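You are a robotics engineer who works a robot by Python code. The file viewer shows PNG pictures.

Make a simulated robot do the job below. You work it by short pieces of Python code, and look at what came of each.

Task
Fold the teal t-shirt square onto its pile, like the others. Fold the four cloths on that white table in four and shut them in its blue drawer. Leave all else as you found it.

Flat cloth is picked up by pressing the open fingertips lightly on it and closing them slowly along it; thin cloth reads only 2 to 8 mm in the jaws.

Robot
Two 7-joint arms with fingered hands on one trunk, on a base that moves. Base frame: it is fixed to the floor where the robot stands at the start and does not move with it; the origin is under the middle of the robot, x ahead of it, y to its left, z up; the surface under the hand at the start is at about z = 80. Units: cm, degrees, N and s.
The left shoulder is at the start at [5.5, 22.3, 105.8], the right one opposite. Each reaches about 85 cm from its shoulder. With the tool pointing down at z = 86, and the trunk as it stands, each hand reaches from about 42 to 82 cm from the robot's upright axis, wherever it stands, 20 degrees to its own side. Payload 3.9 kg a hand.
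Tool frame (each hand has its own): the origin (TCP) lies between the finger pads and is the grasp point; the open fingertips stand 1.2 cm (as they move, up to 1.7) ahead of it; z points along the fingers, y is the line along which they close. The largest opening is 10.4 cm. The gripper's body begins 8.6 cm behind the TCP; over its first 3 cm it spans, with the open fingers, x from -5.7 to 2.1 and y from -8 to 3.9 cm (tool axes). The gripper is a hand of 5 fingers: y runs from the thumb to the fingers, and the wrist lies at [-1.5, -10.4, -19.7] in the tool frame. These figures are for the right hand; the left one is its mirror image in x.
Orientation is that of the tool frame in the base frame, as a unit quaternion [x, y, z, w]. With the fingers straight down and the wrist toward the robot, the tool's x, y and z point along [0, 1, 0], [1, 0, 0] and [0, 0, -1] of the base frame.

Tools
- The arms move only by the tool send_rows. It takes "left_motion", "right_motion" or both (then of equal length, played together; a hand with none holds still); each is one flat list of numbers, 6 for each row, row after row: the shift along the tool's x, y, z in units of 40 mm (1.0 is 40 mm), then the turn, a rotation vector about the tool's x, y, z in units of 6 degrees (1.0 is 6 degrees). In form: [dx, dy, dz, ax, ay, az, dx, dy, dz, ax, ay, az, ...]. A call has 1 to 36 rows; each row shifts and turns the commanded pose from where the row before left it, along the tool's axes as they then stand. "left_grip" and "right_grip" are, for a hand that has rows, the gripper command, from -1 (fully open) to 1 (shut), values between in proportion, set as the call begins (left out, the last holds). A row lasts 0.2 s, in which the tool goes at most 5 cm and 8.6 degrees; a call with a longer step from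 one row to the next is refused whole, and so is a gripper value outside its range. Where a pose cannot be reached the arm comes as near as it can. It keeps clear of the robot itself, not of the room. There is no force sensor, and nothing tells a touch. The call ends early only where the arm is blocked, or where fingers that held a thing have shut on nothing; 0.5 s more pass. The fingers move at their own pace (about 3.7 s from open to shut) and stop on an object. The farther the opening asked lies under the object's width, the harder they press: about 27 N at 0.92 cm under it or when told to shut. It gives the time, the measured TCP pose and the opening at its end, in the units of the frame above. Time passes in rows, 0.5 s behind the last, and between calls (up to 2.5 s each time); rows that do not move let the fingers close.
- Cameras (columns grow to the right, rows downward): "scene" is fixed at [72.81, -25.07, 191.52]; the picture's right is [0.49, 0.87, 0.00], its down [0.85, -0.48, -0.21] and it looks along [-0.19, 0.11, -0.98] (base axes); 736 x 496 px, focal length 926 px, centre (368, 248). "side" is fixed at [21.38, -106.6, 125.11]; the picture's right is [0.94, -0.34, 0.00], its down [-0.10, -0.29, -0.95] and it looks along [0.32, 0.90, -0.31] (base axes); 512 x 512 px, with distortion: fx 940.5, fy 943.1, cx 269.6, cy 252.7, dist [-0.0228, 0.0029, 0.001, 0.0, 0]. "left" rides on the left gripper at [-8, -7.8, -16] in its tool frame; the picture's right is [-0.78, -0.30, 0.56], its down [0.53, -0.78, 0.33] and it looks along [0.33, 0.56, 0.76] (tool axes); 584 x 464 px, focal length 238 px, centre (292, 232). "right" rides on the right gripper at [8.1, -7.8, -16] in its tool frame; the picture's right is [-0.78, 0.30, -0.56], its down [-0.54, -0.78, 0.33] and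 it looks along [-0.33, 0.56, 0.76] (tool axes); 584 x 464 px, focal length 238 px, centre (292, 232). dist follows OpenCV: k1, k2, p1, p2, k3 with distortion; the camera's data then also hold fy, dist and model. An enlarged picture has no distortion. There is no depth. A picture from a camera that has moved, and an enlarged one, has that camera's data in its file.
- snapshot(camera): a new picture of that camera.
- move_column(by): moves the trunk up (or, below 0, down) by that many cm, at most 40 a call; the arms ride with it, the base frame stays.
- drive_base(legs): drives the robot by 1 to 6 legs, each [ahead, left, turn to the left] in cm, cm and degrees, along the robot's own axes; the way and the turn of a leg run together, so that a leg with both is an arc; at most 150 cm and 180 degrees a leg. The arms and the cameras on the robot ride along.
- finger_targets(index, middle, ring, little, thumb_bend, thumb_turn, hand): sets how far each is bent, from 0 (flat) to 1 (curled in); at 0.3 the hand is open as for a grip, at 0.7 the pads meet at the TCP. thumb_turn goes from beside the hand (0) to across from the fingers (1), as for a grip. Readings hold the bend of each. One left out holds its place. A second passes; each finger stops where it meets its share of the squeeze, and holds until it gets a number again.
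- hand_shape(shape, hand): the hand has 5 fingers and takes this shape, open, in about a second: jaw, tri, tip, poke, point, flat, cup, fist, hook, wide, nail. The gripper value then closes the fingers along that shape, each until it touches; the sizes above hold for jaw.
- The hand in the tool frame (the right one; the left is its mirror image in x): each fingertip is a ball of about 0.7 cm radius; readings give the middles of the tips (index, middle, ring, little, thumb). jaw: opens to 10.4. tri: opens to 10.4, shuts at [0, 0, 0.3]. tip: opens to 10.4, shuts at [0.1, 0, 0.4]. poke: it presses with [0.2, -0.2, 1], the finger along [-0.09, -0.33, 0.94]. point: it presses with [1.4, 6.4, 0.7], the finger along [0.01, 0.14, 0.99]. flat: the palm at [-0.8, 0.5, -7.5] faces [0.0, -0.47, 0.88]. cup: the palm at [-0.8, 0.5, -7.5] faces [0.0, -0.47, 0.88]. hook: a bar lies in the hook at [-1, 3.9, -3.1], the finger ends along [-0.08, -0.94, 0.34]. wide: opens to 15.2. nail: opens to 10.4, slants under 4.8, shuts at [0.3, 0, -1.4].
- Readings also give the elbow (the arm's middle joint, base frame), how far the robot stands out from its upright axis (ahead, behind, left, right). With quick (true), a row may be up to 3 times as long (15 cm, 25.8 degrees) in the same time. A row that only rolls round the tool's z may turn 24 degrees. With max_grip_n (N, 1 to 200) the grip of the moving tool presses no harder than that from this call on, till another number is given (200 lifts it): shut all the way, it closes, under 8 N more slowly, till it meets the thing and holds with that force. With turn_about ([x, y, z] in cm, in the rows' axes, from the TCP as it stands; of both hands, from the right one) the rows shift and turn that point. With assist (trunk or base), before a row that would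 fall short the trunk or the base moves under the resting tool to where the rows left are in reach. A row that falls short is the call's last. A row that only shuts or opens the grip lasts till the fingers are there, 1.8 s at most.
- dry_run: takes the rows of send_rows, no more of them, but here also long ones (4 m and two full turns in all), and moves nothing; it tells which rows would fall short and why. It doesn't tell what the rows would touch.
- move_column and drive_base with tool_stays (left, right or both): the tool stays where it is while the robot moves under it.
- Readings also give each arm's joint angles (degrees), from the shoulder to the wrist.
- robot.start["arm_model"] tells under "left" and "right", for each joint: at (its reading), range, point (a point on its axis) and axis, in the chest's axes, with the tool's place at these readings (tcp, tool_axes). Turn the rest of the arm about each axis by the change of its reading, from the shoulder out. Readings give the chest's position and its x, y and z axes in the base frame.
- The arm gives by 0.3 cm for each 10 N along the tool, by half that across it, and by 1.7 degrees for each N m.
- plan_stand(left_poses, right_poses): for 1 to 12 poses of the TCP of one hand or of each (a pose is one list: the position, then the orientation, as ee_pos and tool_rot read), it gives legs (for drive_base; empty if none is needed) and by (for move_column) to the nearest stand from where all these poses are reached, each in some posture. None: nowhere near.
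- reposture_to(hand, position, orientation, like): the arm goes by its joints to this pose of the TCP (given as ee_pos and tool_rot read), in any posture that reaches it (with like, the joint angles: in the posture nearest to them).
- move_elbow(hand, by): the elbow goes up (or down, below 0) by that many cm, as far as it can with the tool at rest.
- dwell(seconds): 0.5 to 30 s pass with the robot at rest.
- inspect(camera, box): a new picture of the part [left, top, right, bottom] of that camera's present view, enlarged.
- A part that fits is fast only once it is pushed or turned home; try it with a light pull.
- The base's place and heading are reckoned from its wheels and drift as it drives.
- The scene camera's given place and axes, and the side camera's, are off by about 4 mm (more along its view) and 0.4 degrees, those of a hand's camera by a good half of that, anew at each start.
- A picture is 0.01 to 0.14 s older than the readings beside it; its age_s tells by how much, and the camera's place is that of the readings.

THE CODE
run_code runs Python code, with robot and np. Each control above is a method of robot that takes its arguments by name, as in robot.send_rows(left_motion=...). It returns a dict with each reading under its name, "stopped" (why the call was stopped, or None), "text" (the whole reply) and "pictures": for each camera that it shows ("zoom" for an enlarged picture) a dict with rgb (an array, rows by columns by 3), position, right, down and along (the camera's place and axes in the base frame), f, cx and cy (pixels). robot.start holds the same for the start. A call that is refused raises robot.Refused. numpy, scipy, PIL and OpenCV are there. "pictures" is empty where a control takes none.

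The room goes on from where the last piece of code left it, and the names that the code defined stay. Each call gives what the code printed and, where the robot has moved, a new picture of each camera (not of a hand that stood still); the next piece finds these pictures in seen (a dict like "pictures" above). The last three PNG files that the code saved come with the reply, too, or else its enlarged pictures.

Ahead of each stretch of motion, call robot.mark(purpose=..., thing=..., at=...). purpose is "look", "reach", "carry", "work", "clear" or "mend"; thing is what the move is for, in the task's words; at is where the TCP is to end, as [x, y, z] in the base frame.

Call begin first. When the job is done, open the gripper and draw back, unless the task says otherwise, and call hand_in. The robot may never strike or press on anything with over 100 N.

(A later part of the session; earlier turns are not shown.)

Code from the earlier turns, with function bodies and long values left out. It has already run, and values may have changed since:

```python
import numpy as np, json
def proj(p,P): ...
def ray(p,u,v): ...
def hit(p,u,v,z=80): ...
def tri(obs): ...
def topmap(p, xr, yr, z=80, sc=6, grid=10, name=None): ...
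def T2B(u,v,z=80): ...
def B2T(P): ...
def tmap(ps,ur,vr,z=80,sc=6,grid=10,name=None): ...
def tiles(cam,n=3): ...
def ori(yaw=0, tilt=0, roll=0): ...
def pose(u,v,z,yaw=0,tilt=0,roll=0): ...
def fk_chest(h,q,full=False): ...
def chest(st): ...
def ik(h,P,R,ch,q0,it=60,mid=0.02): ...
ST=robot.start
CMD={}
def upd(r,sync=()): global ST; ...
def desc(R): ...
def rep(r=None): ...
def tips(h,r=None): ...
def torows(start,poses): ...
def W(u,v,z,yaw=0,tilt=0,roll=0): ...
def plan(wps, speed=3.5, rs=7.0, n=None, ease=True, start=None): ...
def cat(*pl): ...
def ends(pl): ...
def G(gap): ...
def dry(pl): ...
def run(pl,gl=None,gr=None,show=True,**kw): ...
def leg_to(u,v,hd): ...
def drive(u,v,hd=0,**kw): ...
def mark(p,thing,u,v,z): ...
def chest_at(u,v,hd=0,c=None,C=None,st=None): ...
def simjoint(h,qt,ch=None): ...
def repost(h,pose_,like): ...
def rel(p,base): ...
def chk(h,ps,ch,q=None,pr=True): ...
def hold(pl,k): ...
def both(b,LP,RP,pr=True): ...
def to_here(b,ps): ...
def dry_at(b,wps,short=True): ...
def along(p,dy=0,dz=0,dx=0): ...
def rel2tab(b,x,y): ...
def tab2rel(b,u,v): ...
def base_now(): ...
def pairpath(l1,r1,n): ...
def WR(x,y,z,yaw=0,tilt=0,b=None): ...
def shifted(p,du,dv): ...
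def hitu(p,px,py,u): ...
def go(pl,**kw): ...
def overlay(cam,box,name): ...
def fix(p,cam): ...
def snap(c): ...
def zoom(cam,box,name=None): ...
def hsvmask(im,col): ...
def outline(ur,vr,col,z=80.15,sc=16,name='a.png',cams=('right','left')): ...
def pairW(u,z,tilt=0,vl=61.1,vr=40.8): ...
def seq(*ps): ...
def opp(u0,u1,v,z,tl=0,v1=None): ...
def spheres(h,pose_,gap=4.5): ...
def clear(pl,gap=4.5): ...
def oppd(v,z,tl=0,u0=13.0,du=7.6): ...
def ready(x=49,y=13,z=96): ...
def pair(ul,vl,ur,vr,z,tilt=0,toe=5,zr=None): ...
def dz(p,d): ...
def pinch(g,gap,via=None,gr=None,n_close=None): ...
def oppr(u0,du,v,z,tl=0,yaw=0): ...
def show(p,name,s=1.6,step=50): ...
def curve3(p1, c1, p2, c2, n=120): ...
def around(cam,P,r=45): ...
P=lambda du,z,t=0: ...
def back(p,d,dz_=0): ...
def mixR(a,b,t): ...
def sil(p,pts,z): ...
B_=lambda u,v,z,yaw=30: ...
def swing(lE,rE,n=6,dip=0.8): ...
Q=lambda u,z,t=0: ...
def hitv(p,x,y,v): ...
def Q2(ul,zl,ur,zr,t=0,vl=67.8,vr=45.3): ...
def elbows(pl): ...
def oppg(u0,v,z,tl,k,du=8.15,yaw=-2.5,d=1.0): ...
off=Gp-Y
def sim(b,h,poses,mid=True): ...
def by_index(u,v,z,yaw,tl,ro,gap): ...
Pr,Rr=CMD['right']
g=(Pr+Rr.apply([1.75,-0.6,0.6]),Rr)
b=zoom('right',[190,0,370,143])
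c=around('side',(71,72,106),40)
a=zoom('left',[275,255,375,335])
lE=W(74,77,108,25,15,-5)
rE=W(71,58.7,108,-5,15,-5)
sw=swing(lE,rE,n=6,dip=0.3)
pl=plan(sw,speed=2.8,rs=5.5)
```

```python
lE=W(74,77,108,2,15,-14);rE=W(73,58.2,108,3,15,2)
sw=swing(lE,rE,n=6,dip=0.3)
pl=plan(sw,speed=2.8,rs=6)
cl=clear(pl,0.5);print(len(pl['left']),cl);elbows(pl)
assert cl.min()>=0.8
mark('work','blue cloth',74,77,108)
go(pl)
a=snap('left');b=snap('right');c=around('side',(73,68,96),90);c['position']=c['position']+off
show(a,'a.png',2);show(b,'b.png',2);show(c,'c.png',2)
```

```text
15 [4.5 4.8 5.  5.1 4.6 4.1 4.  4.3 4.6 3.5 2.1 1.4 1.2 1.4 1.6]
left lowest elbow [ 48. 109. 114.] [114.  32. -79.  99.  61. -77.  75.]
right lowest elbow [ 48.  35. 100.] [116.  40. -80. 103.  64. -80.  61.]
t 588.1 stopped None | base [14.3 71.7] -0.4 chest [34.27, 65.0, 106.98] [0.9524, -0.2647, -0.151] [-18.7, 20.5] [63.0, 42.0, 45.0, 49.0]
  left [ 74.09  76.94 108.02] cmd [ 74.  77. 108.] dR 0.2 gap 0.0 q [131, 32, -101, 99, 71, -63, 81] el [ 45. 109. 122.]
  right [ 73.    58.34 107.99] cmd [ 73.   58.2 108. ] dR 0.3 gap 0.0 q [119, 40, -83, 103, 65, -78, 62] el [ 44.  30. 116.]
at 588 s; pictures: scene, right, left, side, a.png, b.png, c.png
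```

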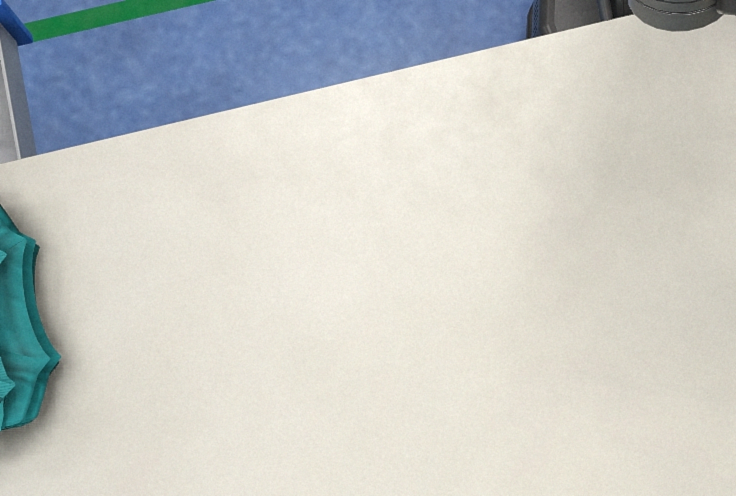

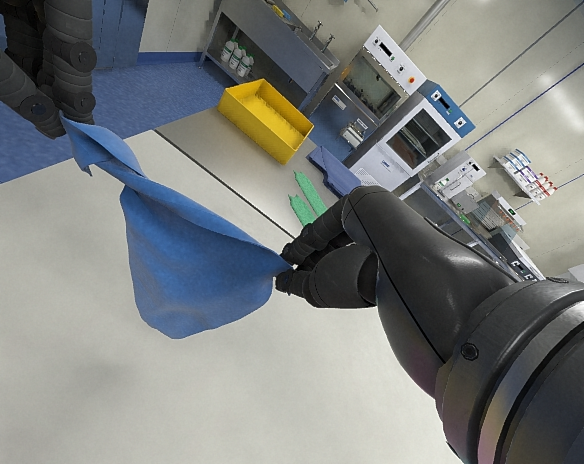

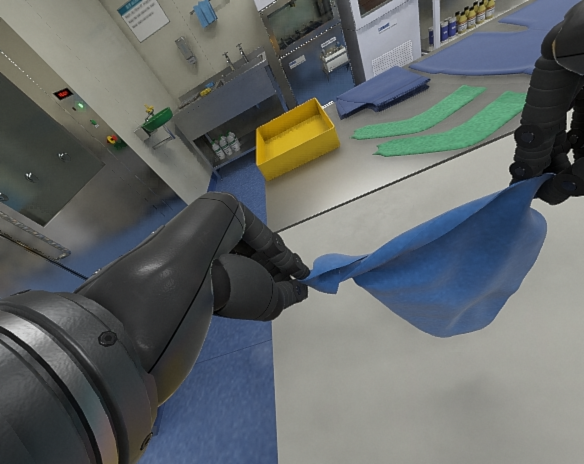

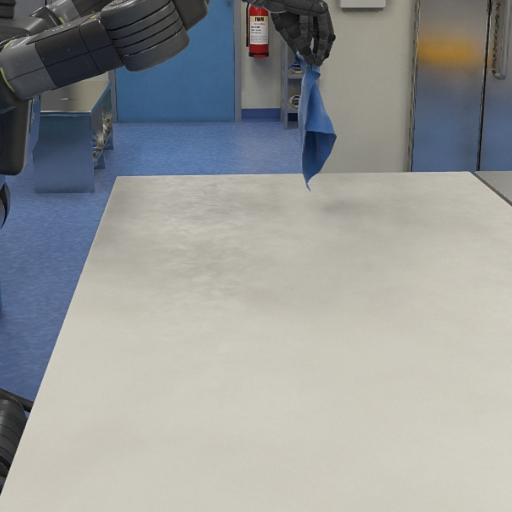

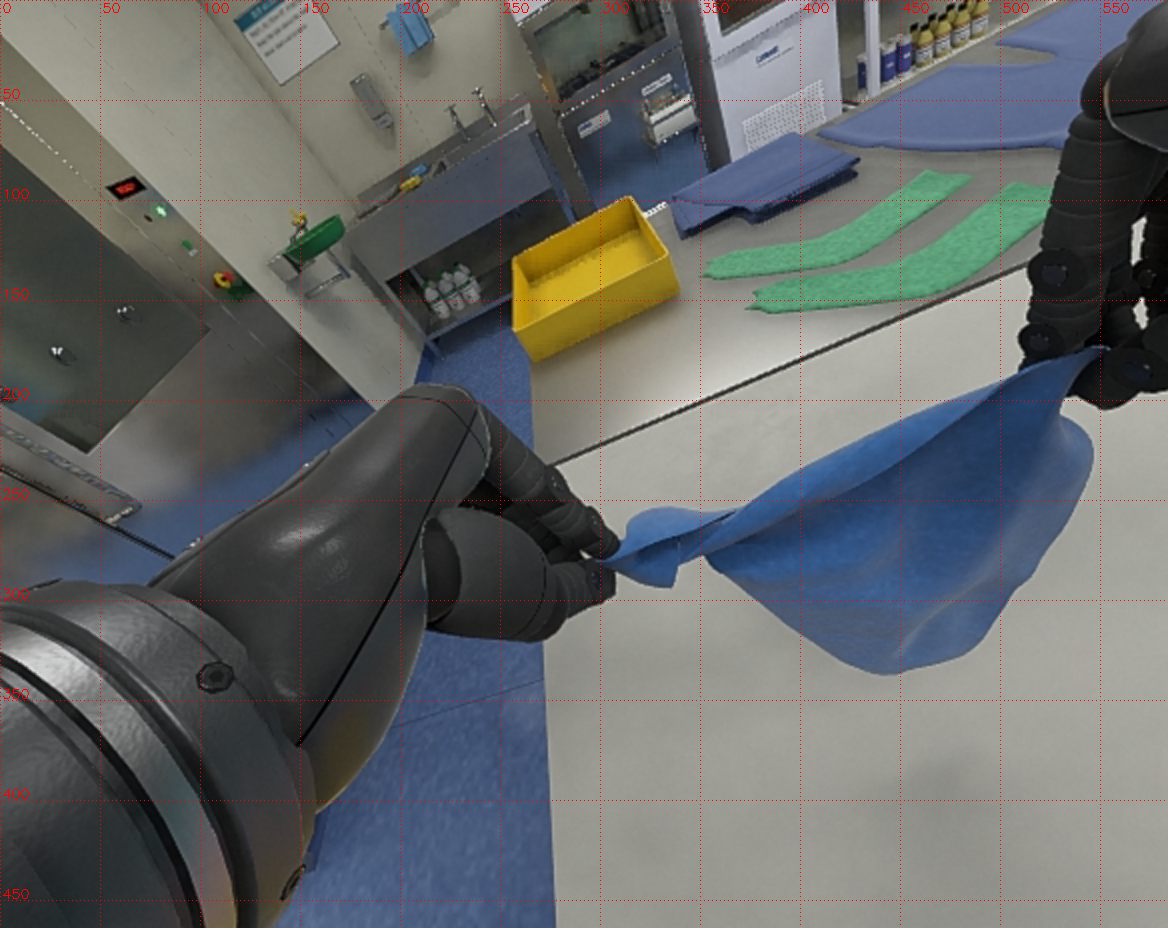

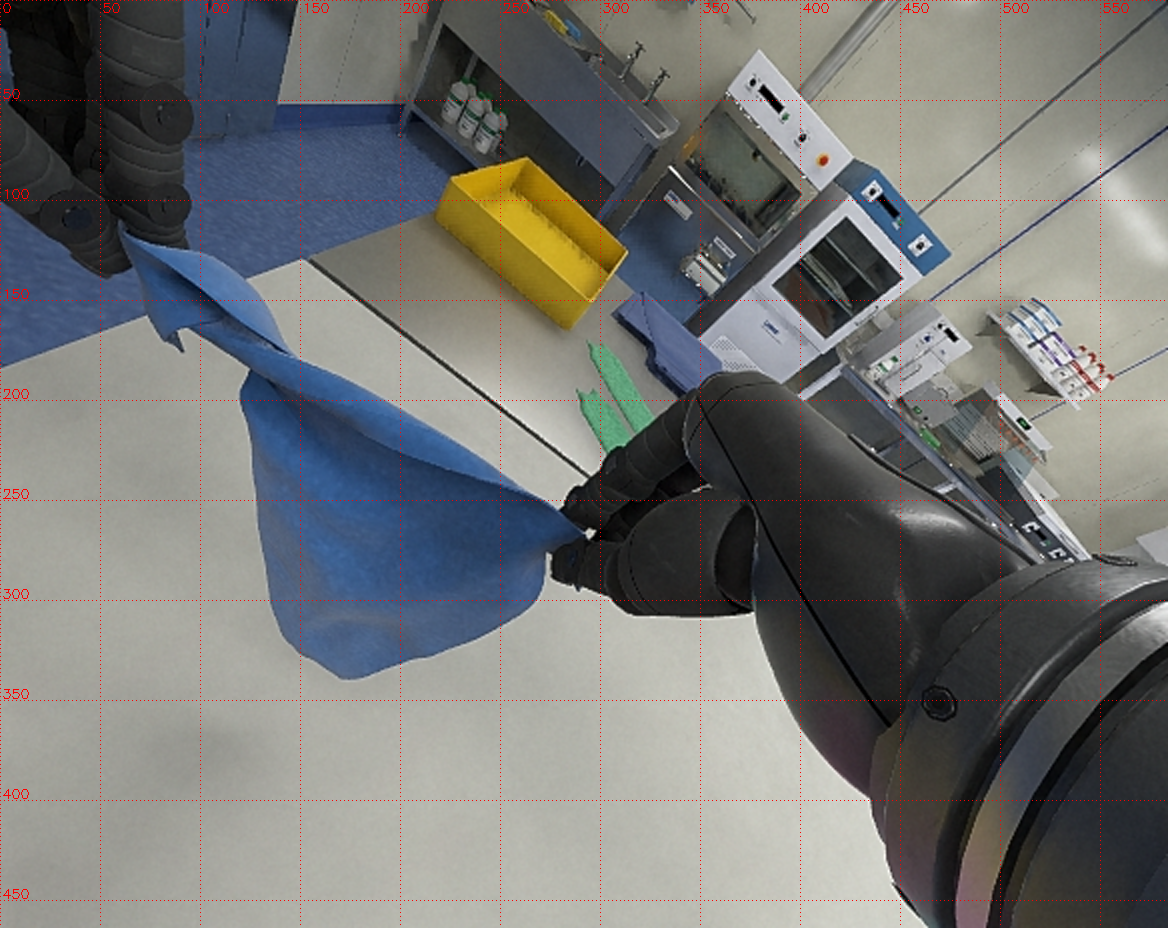

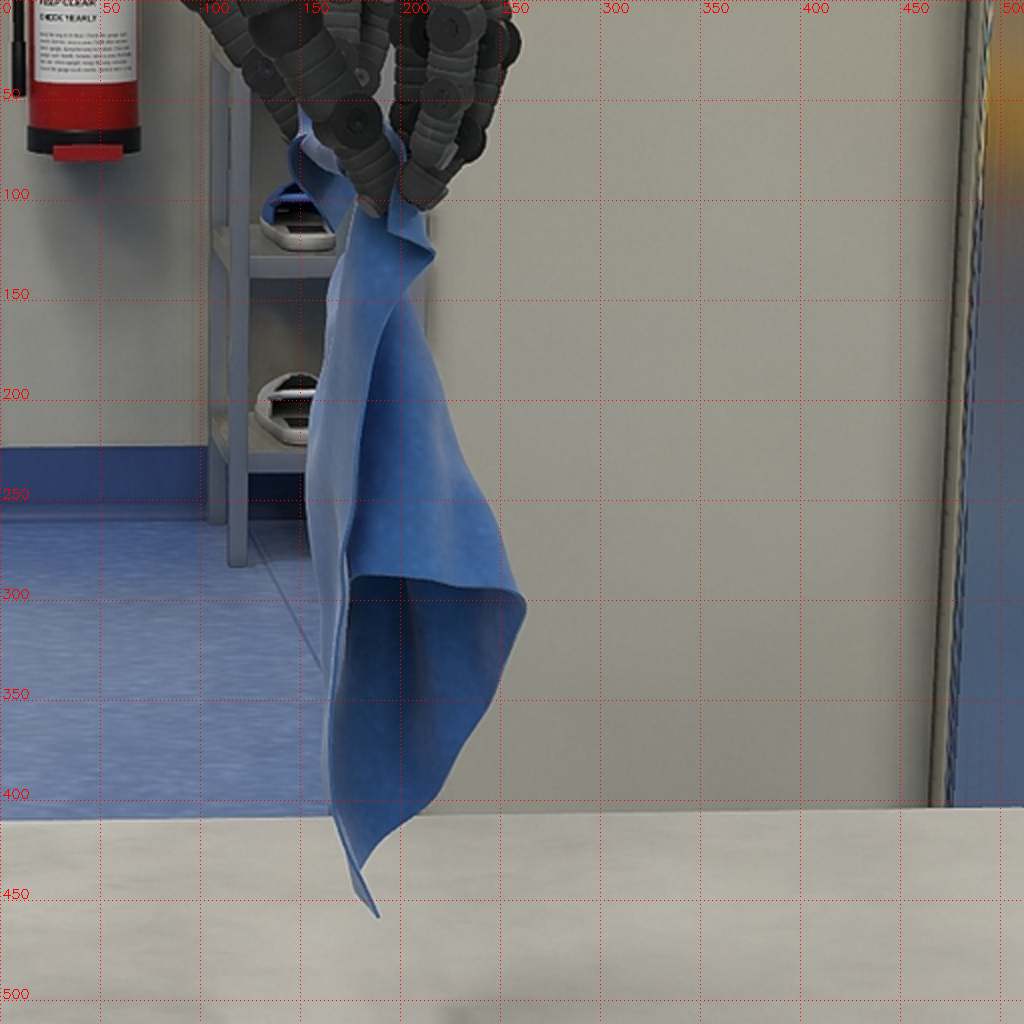

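```python
rE=W(70,61,114,0,20,-8);lE=W(66,81,97,5,0,-33)
pl=plan({'left':[W(73,79,106,2,12,-22),lE],'right':[W(72.5,58.8,110,2,16,0),rE]},speed=2.4,rs=5)
cl=clear(pl,3);print(len(pl['left']),cl);elbows(pl)
assert cl.min()>=0.8
mark('mend','blue cloth',66,81,97)
go(pl,gl=3.0)
a=snap('left');b=snap('right');c=around('side',(70,64,97),100);c['position']=c['position']+off
show(a,'a.png',2);show(b,'b.png',2);show(c,'c.png',2)
```

```text
8 [2.6 4.4 5.4 6.1 6.9 7.7 8.5 8.9]
left lowest elbow [ 42. 118. 104.] [ 92.  51. -69. 120.  64. -67.  87.]
right lowest elbow [ 45.  30. 115.] [131.  31. -88. 103.  65. -90.  68.]
t 591.1 stopped None | base [14.3 71.7] -0.4 chest [34.31, 65.09, 106.85] [0.9522, -0.2648, -0.1524] [-18.7, 20.5] [59.0, 42.0, 54.0, 44.0]
  left [66.1  81.06 96.99] cmd [66. 81. 97.] dR 0.2 gap 3.13 q [120, 53, -102, 120, 69, -50, 95] el [ 40. 119. 114.]
  right [ 69.95  61.13 113.98] cmd [ 70.  61. 114.] dR 0.2 gap 0.0 q [129, 30, -85, 103, 64, -92, 67] el [ 45.  34. 121.]
at 592 s; pictures: scene, right, left, side, a.png, b.png, c.png
```

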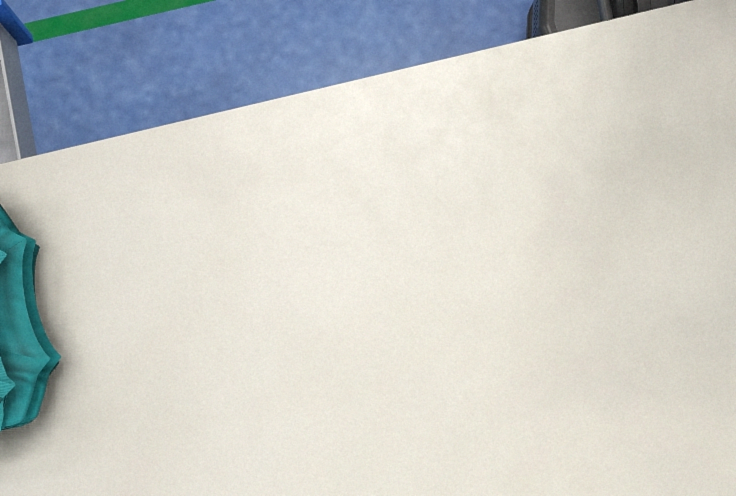

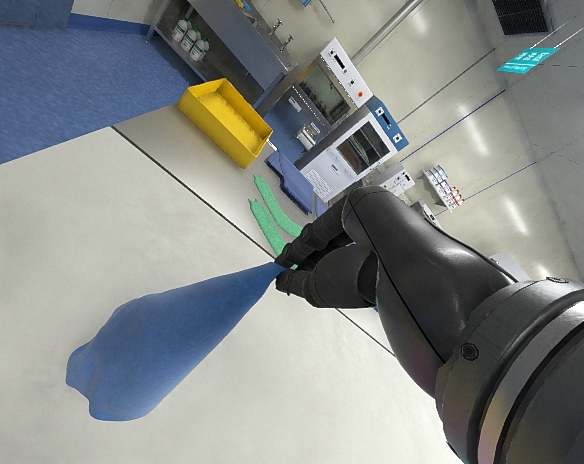

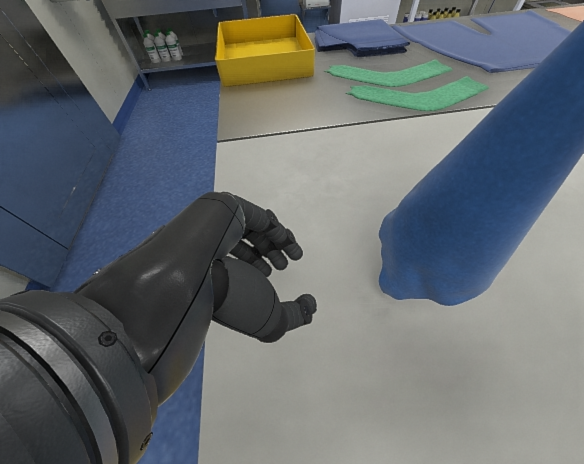

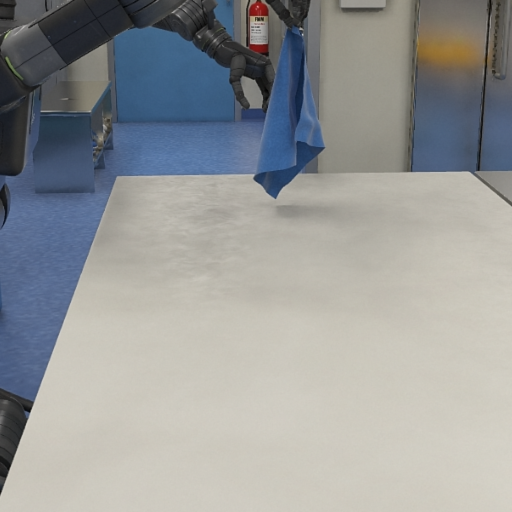

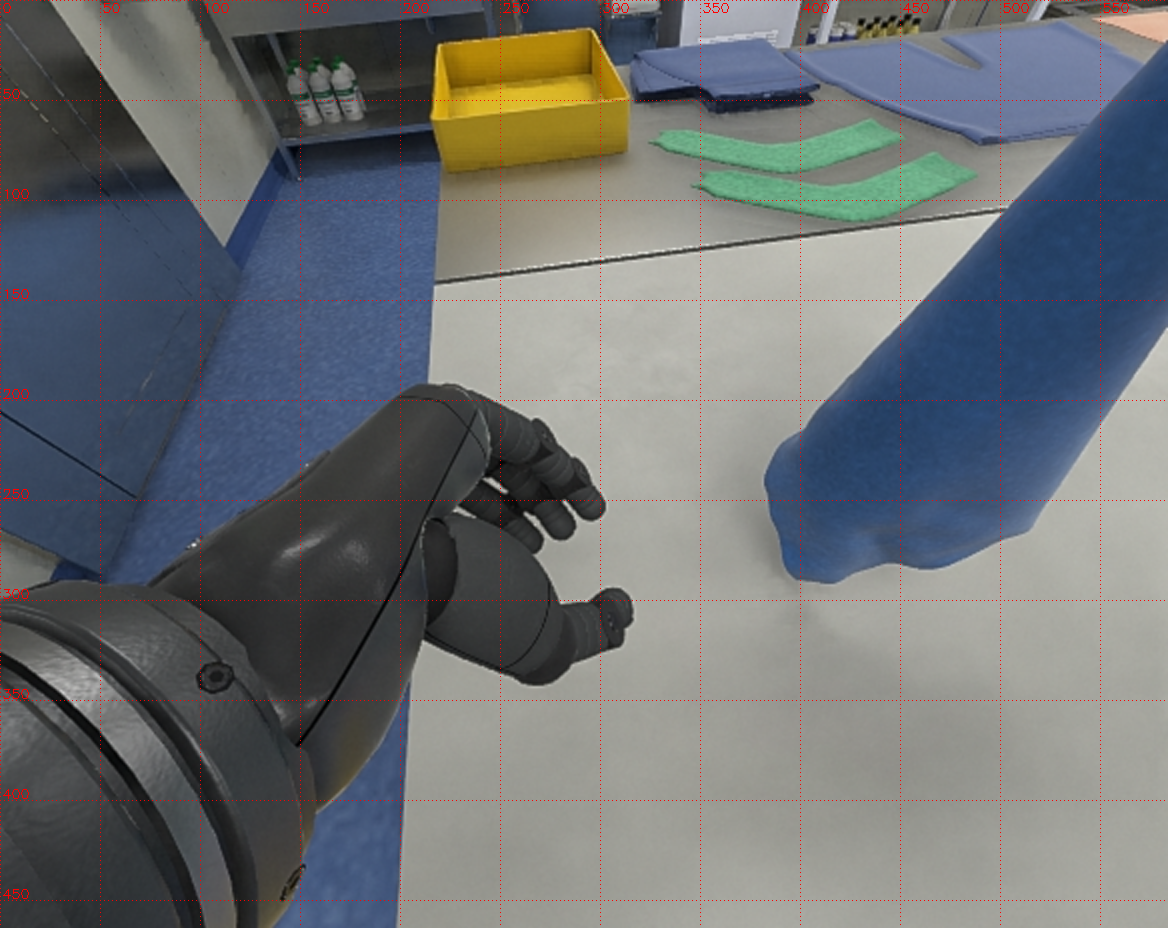

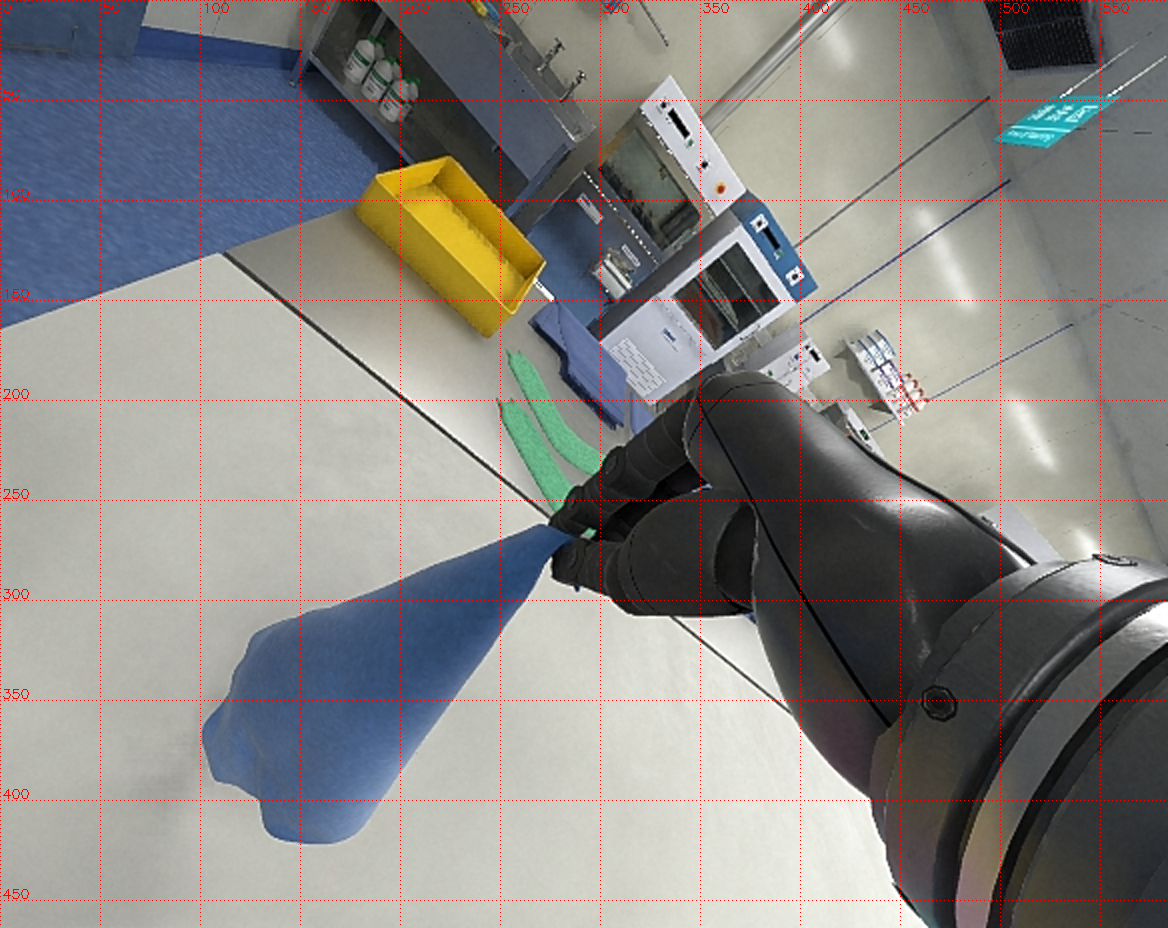

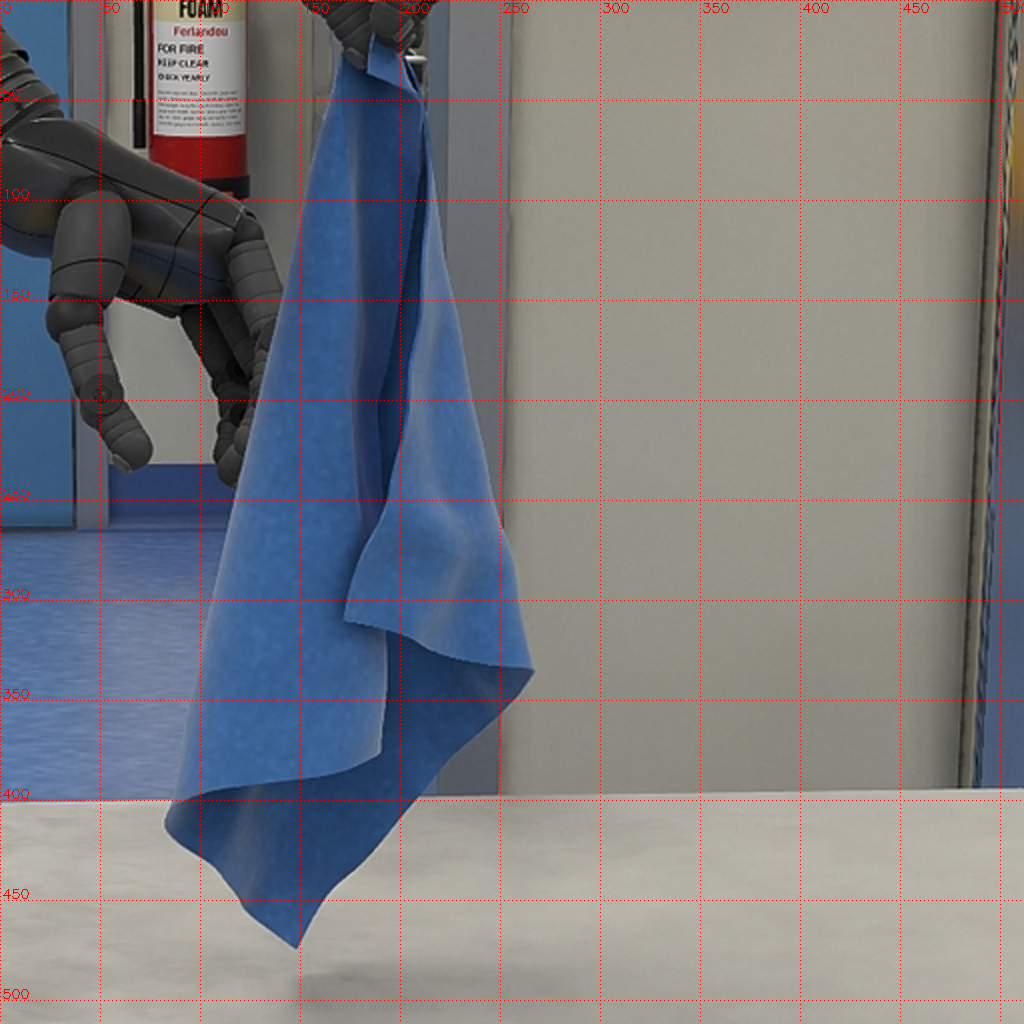

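```python
rE=W(68,59,114,72,12,5);lE=W(68,76,96,-12,0,-38)
pl=plan({'left':[lE],'right':[rE]},speed=2.5,rs=5.5)
cl=clear(pl,5);print(len(pl['left']),cl);elbows(pl)
assert cl.min()>=0.8
mark('reach','blue cloth',68,76,96)
go(pl,gl=5.0)
a=snap('left');b=snap('right');c=around('side',(68,62,97),100);c['position']=c['position']+off
show(a,'a.png',2);show(b,'b.png',2);show(c,'c.png',2)
```

```text
16 [ 9.6 11.1 12.6 14.2 15.8 17.4 19.  19.6 19.2 18.8 18.4 18.1 17.8 17.5
 17.3 17.2]
left lowest elbow [ 45. 115. 101.] [ 84.  43. -63. 107.  76. -59.  62.]
right lowest elbow [ 47.  32. 112.] [107.  35. -56.  72. 114. -88. -23.]
t 595.6 stopped None | base [14.3 71.7] -0.4 chest [34.31, 65.03, 106.94] [0.9523, -0.2647, -0.1516] [-18.7, 20.5] [61.0, 42.0, 52.0, 48.0]
  left [68.14 75.9  95.96] cmd [68. 76. 96.] dR 0.2 gap 4.93 q [113, 46, -101, 106, 89, -37, 66] el [ 43. 116. 112.]
  right [ 68.    59.07 113.95] cmd [ 68.  59. 114.] dR 0.2 gap 0.0 q [112, 37, -64, 73, 119, -84, -25] el [ 46.  31. 114.]
at 596 s; pictures: scene, right, left, side, a.png, b.png, c.png
```

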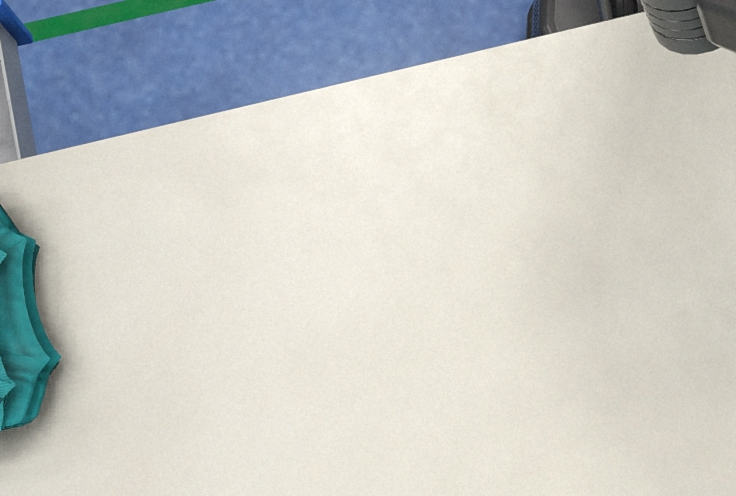

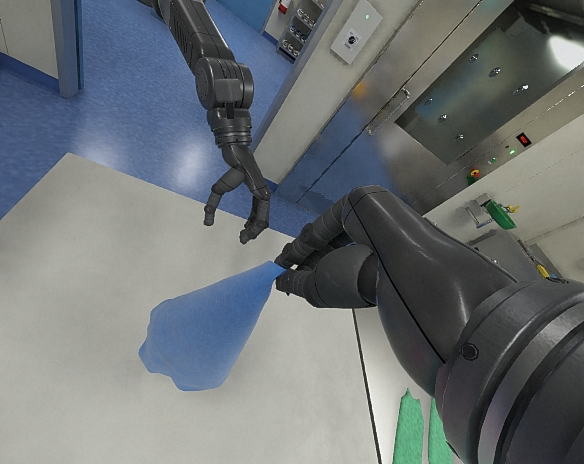

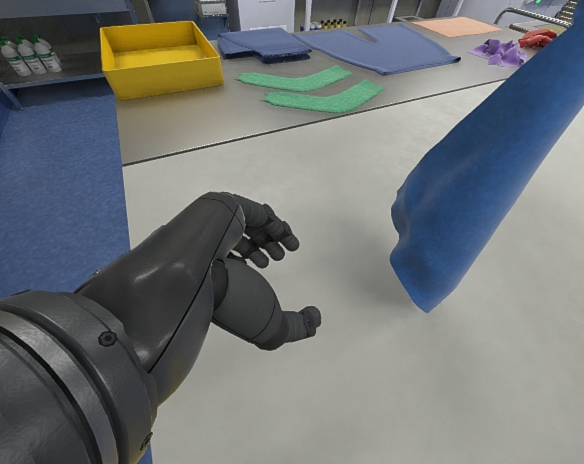

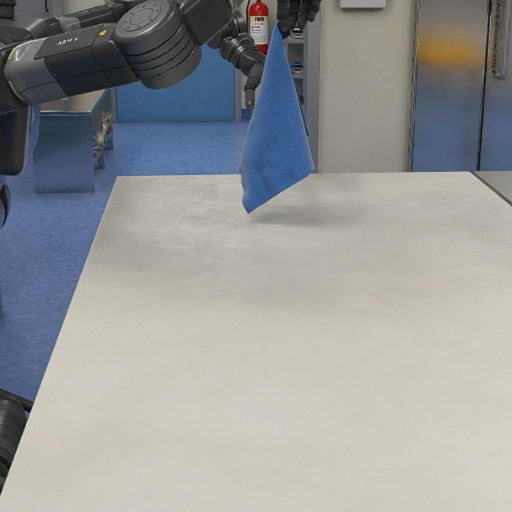

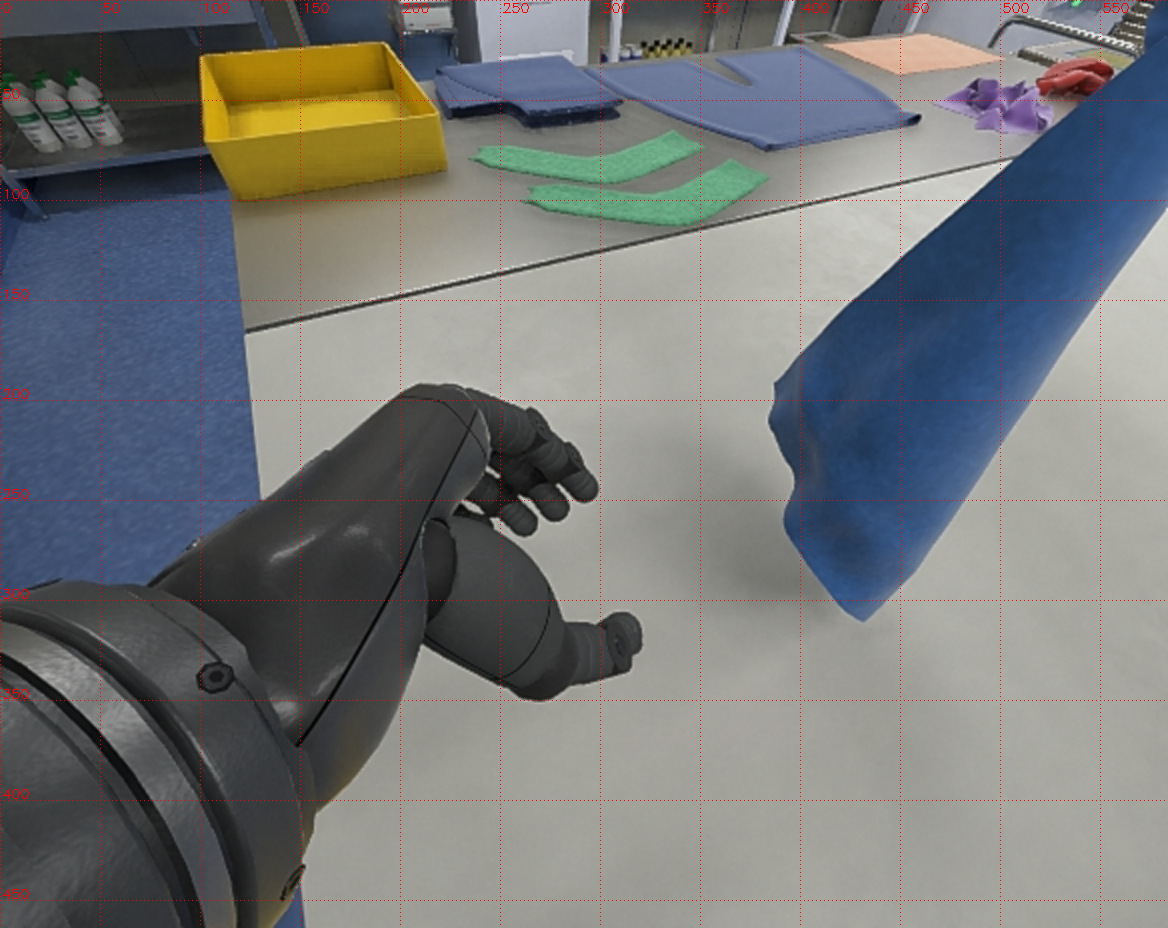

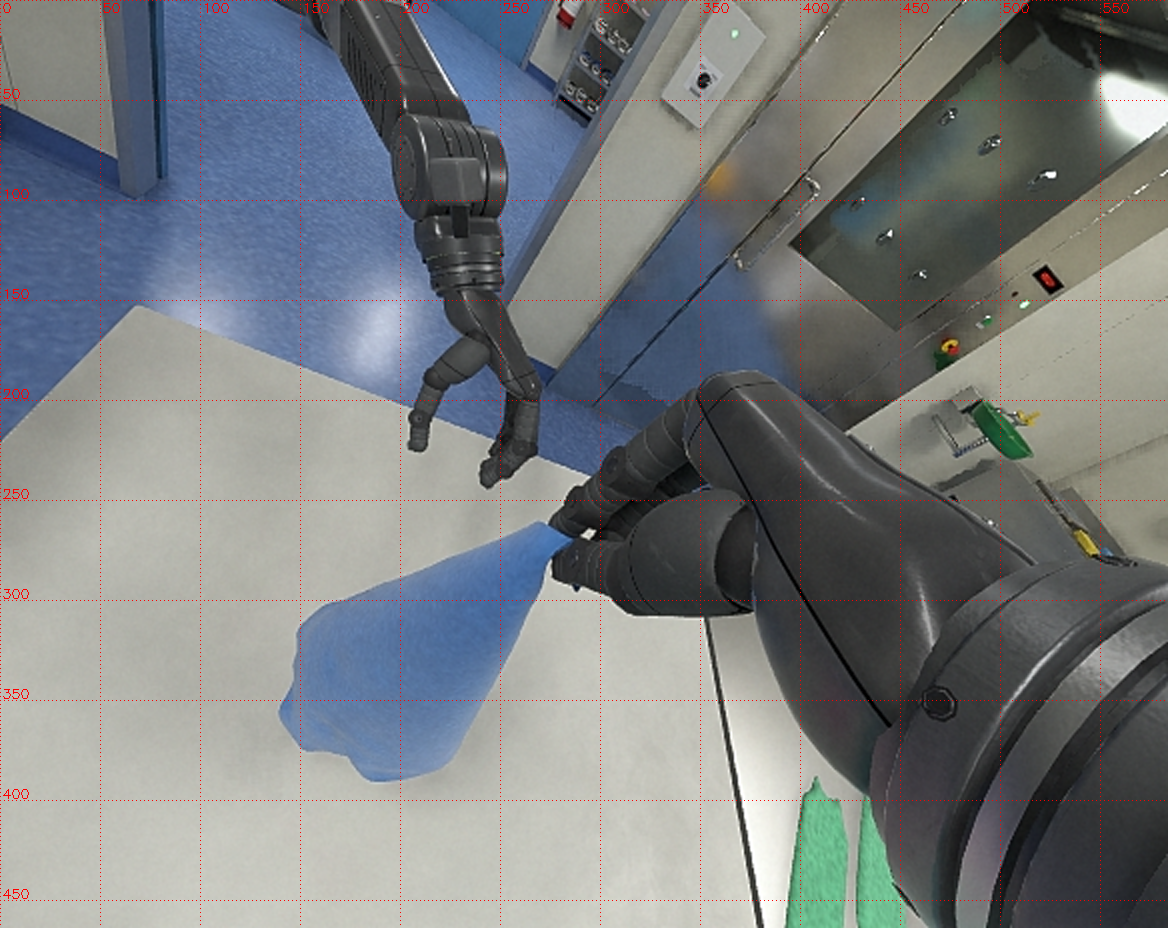

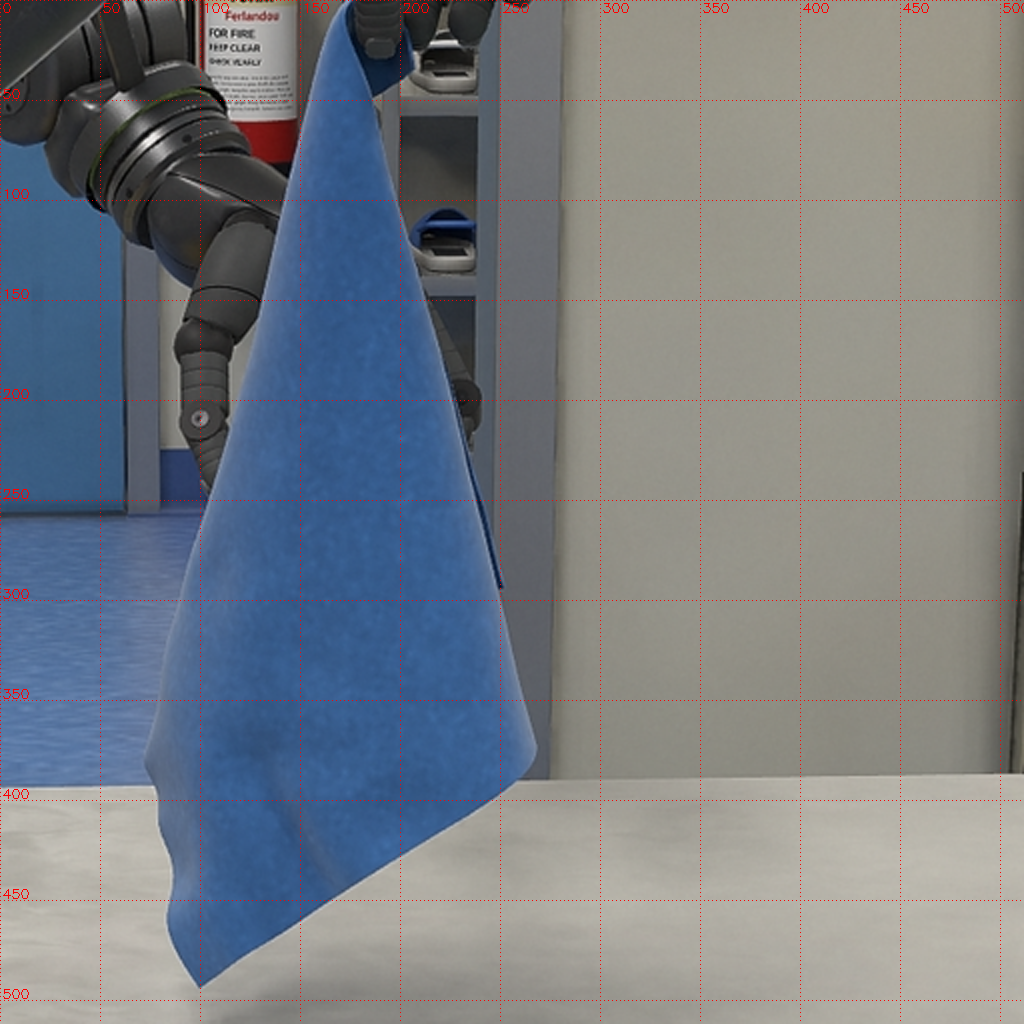

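```python
a=zoom('left',[340,165,535,320]);b=zoom('right',[125,285,265,396])
show(a,'a.png',2);show(b,'b.png',2)
print(B2T(a['position']),B2T(b['position']))
for nm,p in {'G':(100,493),'g2':(84,460),'g3':(86,435),'n':(72,383),'M':(268,378),'F':(251,294)}.items():
    print(nm,[(hitv(c,*p,v).round(1).tolist(),proj(a,T2B(*hitv(c,*p,v)))[0].round().tolist(),proj(b,T2B(*hitv(c,*p,v)))[0].round().tolist()) for v in (54,58,62,66)])
```

```text
[ 61.4568795   80.91778434 113.6689904 ] [ 58.17940592  50.39520694 128.43062204]
G [([61.9, 54.0, 82.5], [316.0, 367.0], [56.0, 436.0]), ([62.2, 58.0, 81.4], [243.0, 411.0], [92.0, 311.0]), ([62.4, 62.0, 80.3], [168.0, 455.0], [122.0, 205.0]), ([62.6, 66.0, 79.2], [93.0, 500.0], [148.0, 115.0])]
g2 [([60.9, 54.0, 84.8], [364.0, 366.0], [28.0, 430.0]), ([61.1, 58.0, 83.7], [287.0, 413.0], [68.0, 298.0]), ([61.3, 62.0, 82.7], [208.0, 461.0], [101.0, 188.0]), ([61.5, 66.0, 81.6], [127.0, 510.0], [130.0, 95.0])]
g3 [([61.1, 54.0, 86.5], [385.0, 348.0], [38.0, 425.0]), ([61.3, 58.0, 85.4], [305.0, 396.0], [79.0, 289.0]), ([61.5, 62.0, 84.4], [224.0, 445.0], [113.0, 176.0]), ([61.7, 66.0, 83.4], [140.0, 496.0], [141.0, 81.0])]
n [([60.2, 54.0, 89.9], [463.0, 328.0], [16.0, 413.0]), ([60.4, 58.0, 89.0], [377.0, 381.0], [62.0, 266.0]), ([60.5, 62.0, 88.1], [288.0, 436.0], [99.0, 146.0]), ([60.7, 66.0, 87.2], [195.0, 493.0], [131.0, 45.0])]
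M [([72.9, 54.0, 90.0], [217.0, 108.0], [445.0, 401.0]), ([73.4, 58.0, 89.1], [139.0, 144.0], [457.0, 279.0]), ([73.9, 62.0, 88.2], [59.0, 179.0], [467.0, 176.0]), ([74.4, 66.0, 87.3], [-22.0, 216.0], [475.0, 88.0])]
F [([71.7, 54.0, 95.5], [301.0, 31.0], [476.0, 380.0]), ([72.2, 58.0, 94.8], [212.0, 70.0], [487.0, 244.0]), ([72.7, 62.0, 94.0], [120.0, 110.0], [497.0, 131.0]), ([73.1, 66.0, 93.2], [25.0, 150.0], [504.0, 35.0])]
at 597 s; pictures: a.png, b.png
```

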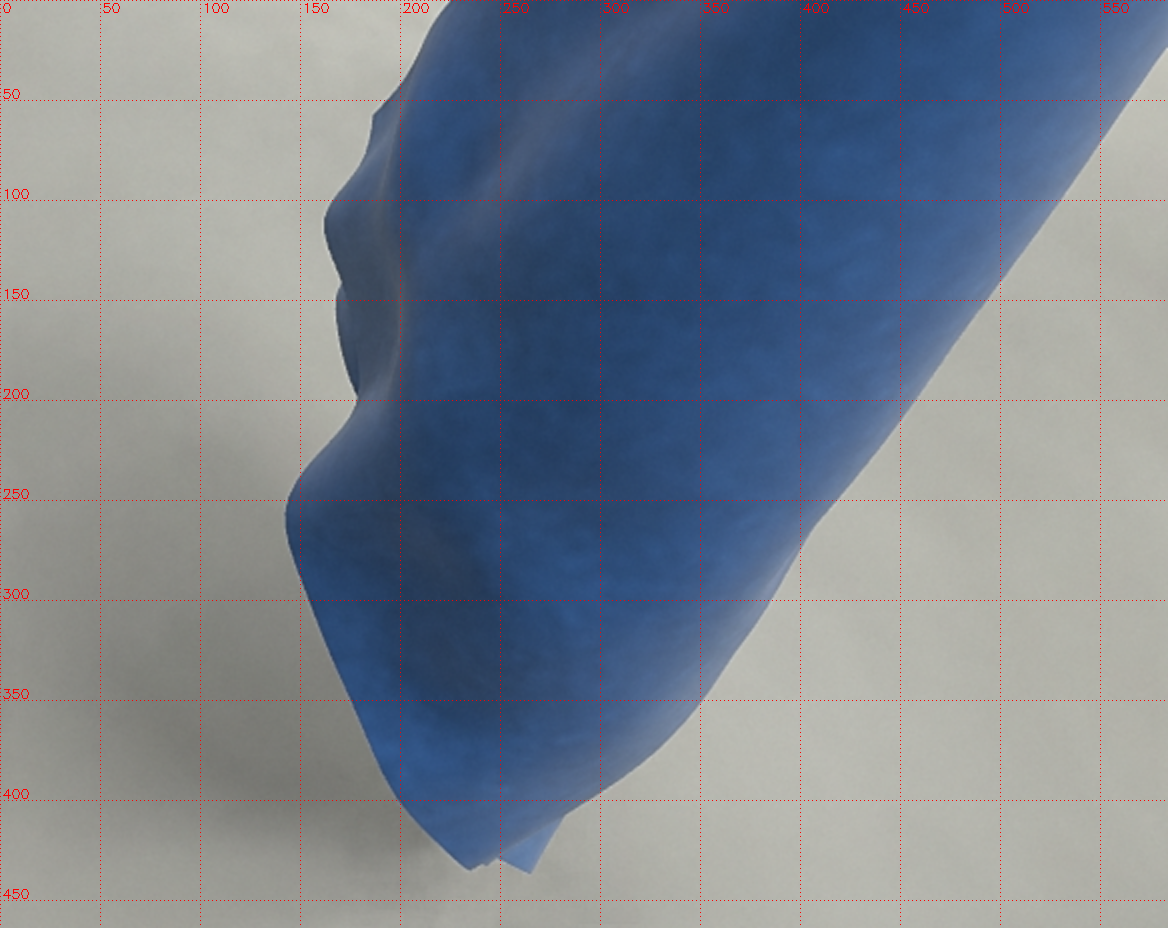

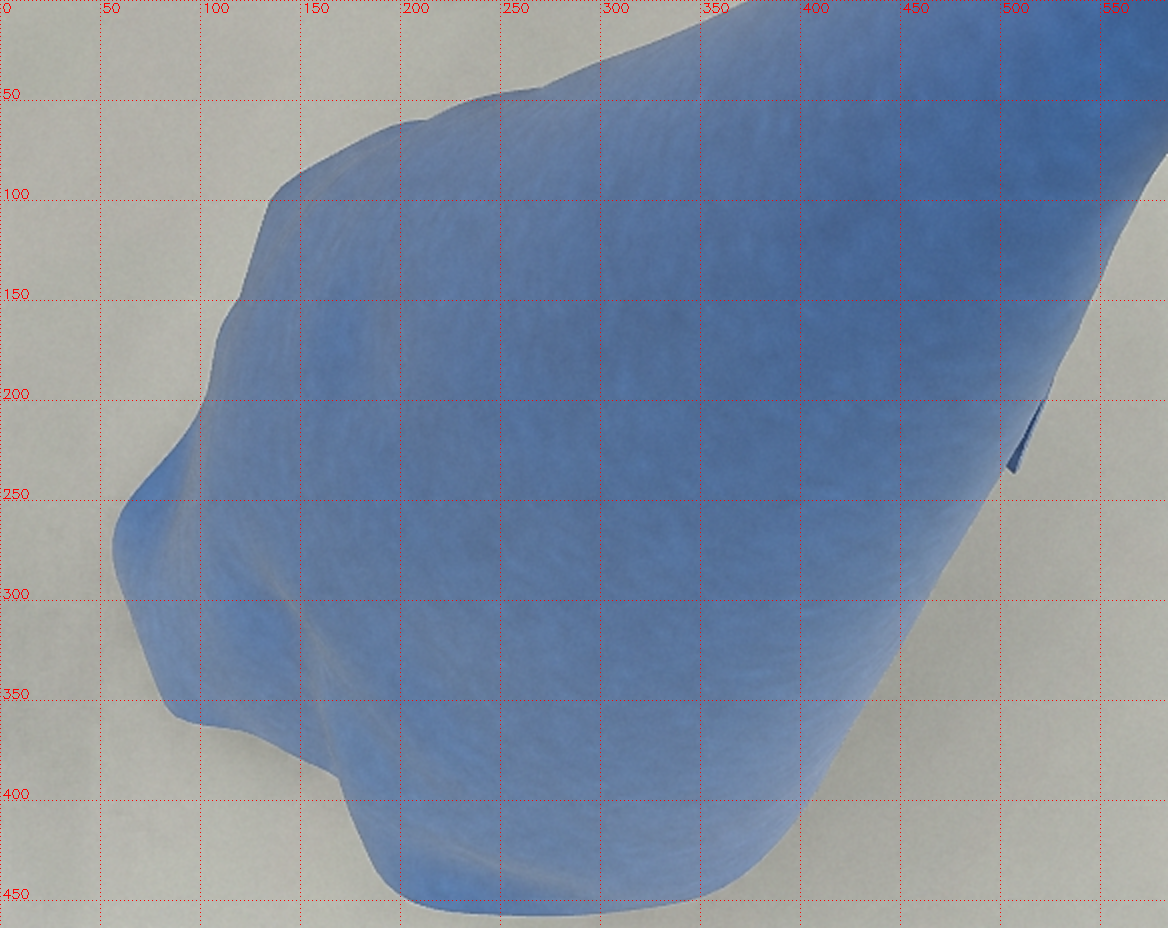

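```python
Fp,e=tri([(a,187,57),(b,506,236)]);print('F',B2T(Fp).round(1),e)
Gp,e=tri([(a,265,436),(c,100,493)]);print('G',B2T(Gp).round(1),e)
Pr,Rr=CMD['right'];apx=Pr+Rr.apply([0.8,0,0.4])
print(np.linalg.norm(Fp-apx),np.linalg.norm(Gp-apx))
for p in [(187,57),(183,78),(162,110),(170,142),(168,160),(178,200),(160,225),(143,260),(160,312),(180,360),(200,400),(235,434)]:
    print(p,[(B2T(hit(a,*p,z)).round(1).tolist(),round(np.linalg.norm(hit(a,*p,z)-apx),1)) for z in (94,92,90,88,86)])
print()
for p in [(400,0),(340,20),(270,44),(213,60),(135,100),(120,148),(102,200),(57,270)]:
    print(p,[B2T(hit(b,*p,z)).round(1).tolist() for z in (96,93,90,87)])
```

```text
F [73.1 58.3 94.7] [np.float64(0.16), np.float64(0.16)]
G [61.5 58.  81.4] [np.float64(0.67), np.float64(0.67)]
19.882799566070062 32.77899363448851
(187, 57) [([73.7, 57.4, 94.0], np.float64(20.8)), ([74.9, 55.0, 92.0], np.float64(23.4)), ([76.2, 52.7, 90.0], np.float64(26.2)), ([77.4, 50.3, 88.0], np.float64(29.1)), ([78.6, 47.9, 86.0], np.float64(32.1))]
(183, 78) [([72.8, 58.5, 94.0], np.float64(20.5)), ([74.0, 56.2, 92.0], np.float64(22.9)), ([75.2, 53.9, 90.0], np.float64(25.5)), ([76.3, 51.7, 88.0], np.float64(28.3)), ([77.5, 49.4, 86.0], np.float64(31.1))]
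(162, 110) [([71.9, 60.5, 94.0], np.float64(20.3)), ([73.0, 58.5, 92.0], np.float64(22.4)), ([74.0, 56.4, 90.0], np.float64(24.8)), ([75.1, 54.3, 88.0], np.float64(27.3)), ([76.2, 52.2, 86.0], np.float64(29.9))]
(170, 142) [([70.5, 61.4, 94.0], np.float64(20.1)), ([71.5, 59.5, 92.0], np.float64(22.1)), ([72.4, 57.5, 90.0], np.float64(24.3)), ([73.3, 55.5, 88.0], np.float64(26.7)), ([74.2, 53.5, 86.0], np.float64(29.1))]
(168, 160) [([69.9, 62.1, 94.0], np.float64(20.1)), ([70.8, 60.2, 92.0], np.float64(22.0)), ([71.6, 58.3, 90.0], np.float64(24.1)), ([72.5, 56.4, 88.0], np.float64(26.4)), ([73.4, 54.5, 86.0], np.float64(28.8))]
(178, 200) [([68.4, 63.1, 94.0], np.float64(20.1)), ([69.1, 61.3, 92.0], np.float64(21.9)), ([69.8, 59.5, 90.0], np.float64(23.8)), ([70.5, 57.7, 88.0], np.float64(25.9)), ([71.2, 55.9, 86.0], np.float64(28.2))]
(160, 225) [([67.9, 64.5, 94.0], np.float64(20.3)), ([68.6, 62.8, 92.0], np.float64(22.0)), ([69.2, 61.1, 90.0], np.float64(23.8)), ([69.9, 59.4, 88.0], np.float64(25.8)), ([70.5, 57.8, 86.0], np.float64(27.9))]
(143, 260) [([67.1, 66.0, 94.0], np.float64(20.8)), ([67.7, 64.4, 92.0], np.float64(22.3)), ([68.3, 62.9, 90.0], np.float64(24.0)), ([68.8, 61.4, 88.0], np.float64(25.8)), ([69.4, 59.9, 86.0], np.float64(27.8))]
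(160, 312) [([65.4, 66.8, 94.0], np.float64(21.1)), ([65.8, 65.4, 92.0], np.float64(22.6)), ([66.2, 64.0, 90.0], np.float64(24.1)), ([66.6, 62.5, 88.0], np.float64(25.9)), ([67.0, 61.1, 86.0], np.float64(27.7))]
(180, 360) [([63.9, 67.4, 94.0], np.float64(21.5)), ([64.2, 66.1, 92.0], np.float64(22.9)), ([64.4, 64.7, 90.0], np.float64(24.4)), ([64.7, 63.3, 88.0], np.float64(26.1)), ([64.9, 61.9, 86.0], np.float64(27.9))]
(200, 400) [([62.7, 67.8, 94.0], np.float64(21.9)), ([62.9, 66.5, 92.0], np.float64(23.2)), ([63.0, 65.1, 90.0], np.float64(24.8)), ([63.1, 63.8, 88.0], np.float64(26.4)), ([63.2, 62.5, 86.0], np.float64(28.1))]
(235, 434) [([61.5, 67.7, 94.0], np.float64(22.1)), ([61.5, 66.3, 92.0], np.float64(23.5)), ([61.5, 65.0, 90.0], np.float64(25.0)), ([61.5, 63.6, 88.0], np.float64(26.6)), ([61.6, 62.3, 86.0], np.float64(28.4))]

(400, 0) [[68.0, 65.5, 96.0], [68.9, 66.9, 93.0], [69.8, 68.2, 90.0], [70.7, 69.6, 87.0]]
(340, 20) [[66.1, 64.4, 96.0], [66.8, 65.7, 93.0], [67.5, 67.0, 90.0], [68.3, 68.3, 87.0]]
(270, 44) [[64.0, 63.3, 96.0], [64.6, 64.5, 93.0], [65.1, 65.6, 90.0], [65.6, 66.8, 87.0]]
(213, 60) [[62.5, 62.5, 96.0], [62.9, 63.6, 93.0], [63.3, 64.8, 90.0], [63.7, 65.9, 87.0]]
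(135, 100) [[60.7, 61.1, 96.0], [60.9, 62.1, 93.0], [61.1, 63.0, 90.0], [61.3, 64.0, 87.0]]
(120, 148) [[60.6, 59.7, 96.0], [60.8, 60.6, 93.0], [61.0, 61.4, 90.0], [61.3, 62.3, 87.0]]
(102, 200) [[60.5, 58.3, 96.0], [60.7, 59.1, 93.0], [60.9, 59.8, 90.0], [61.1, 60.5, 87.0]]
(57, 270) [[59.9, 56.6, 96.0], [60.0, 57.1, 93.0], [60.2, 57.7, 90.0], [60.4, 58.3, 87.0]]
at 597 s; pictures: none, as the robot has not moved
```

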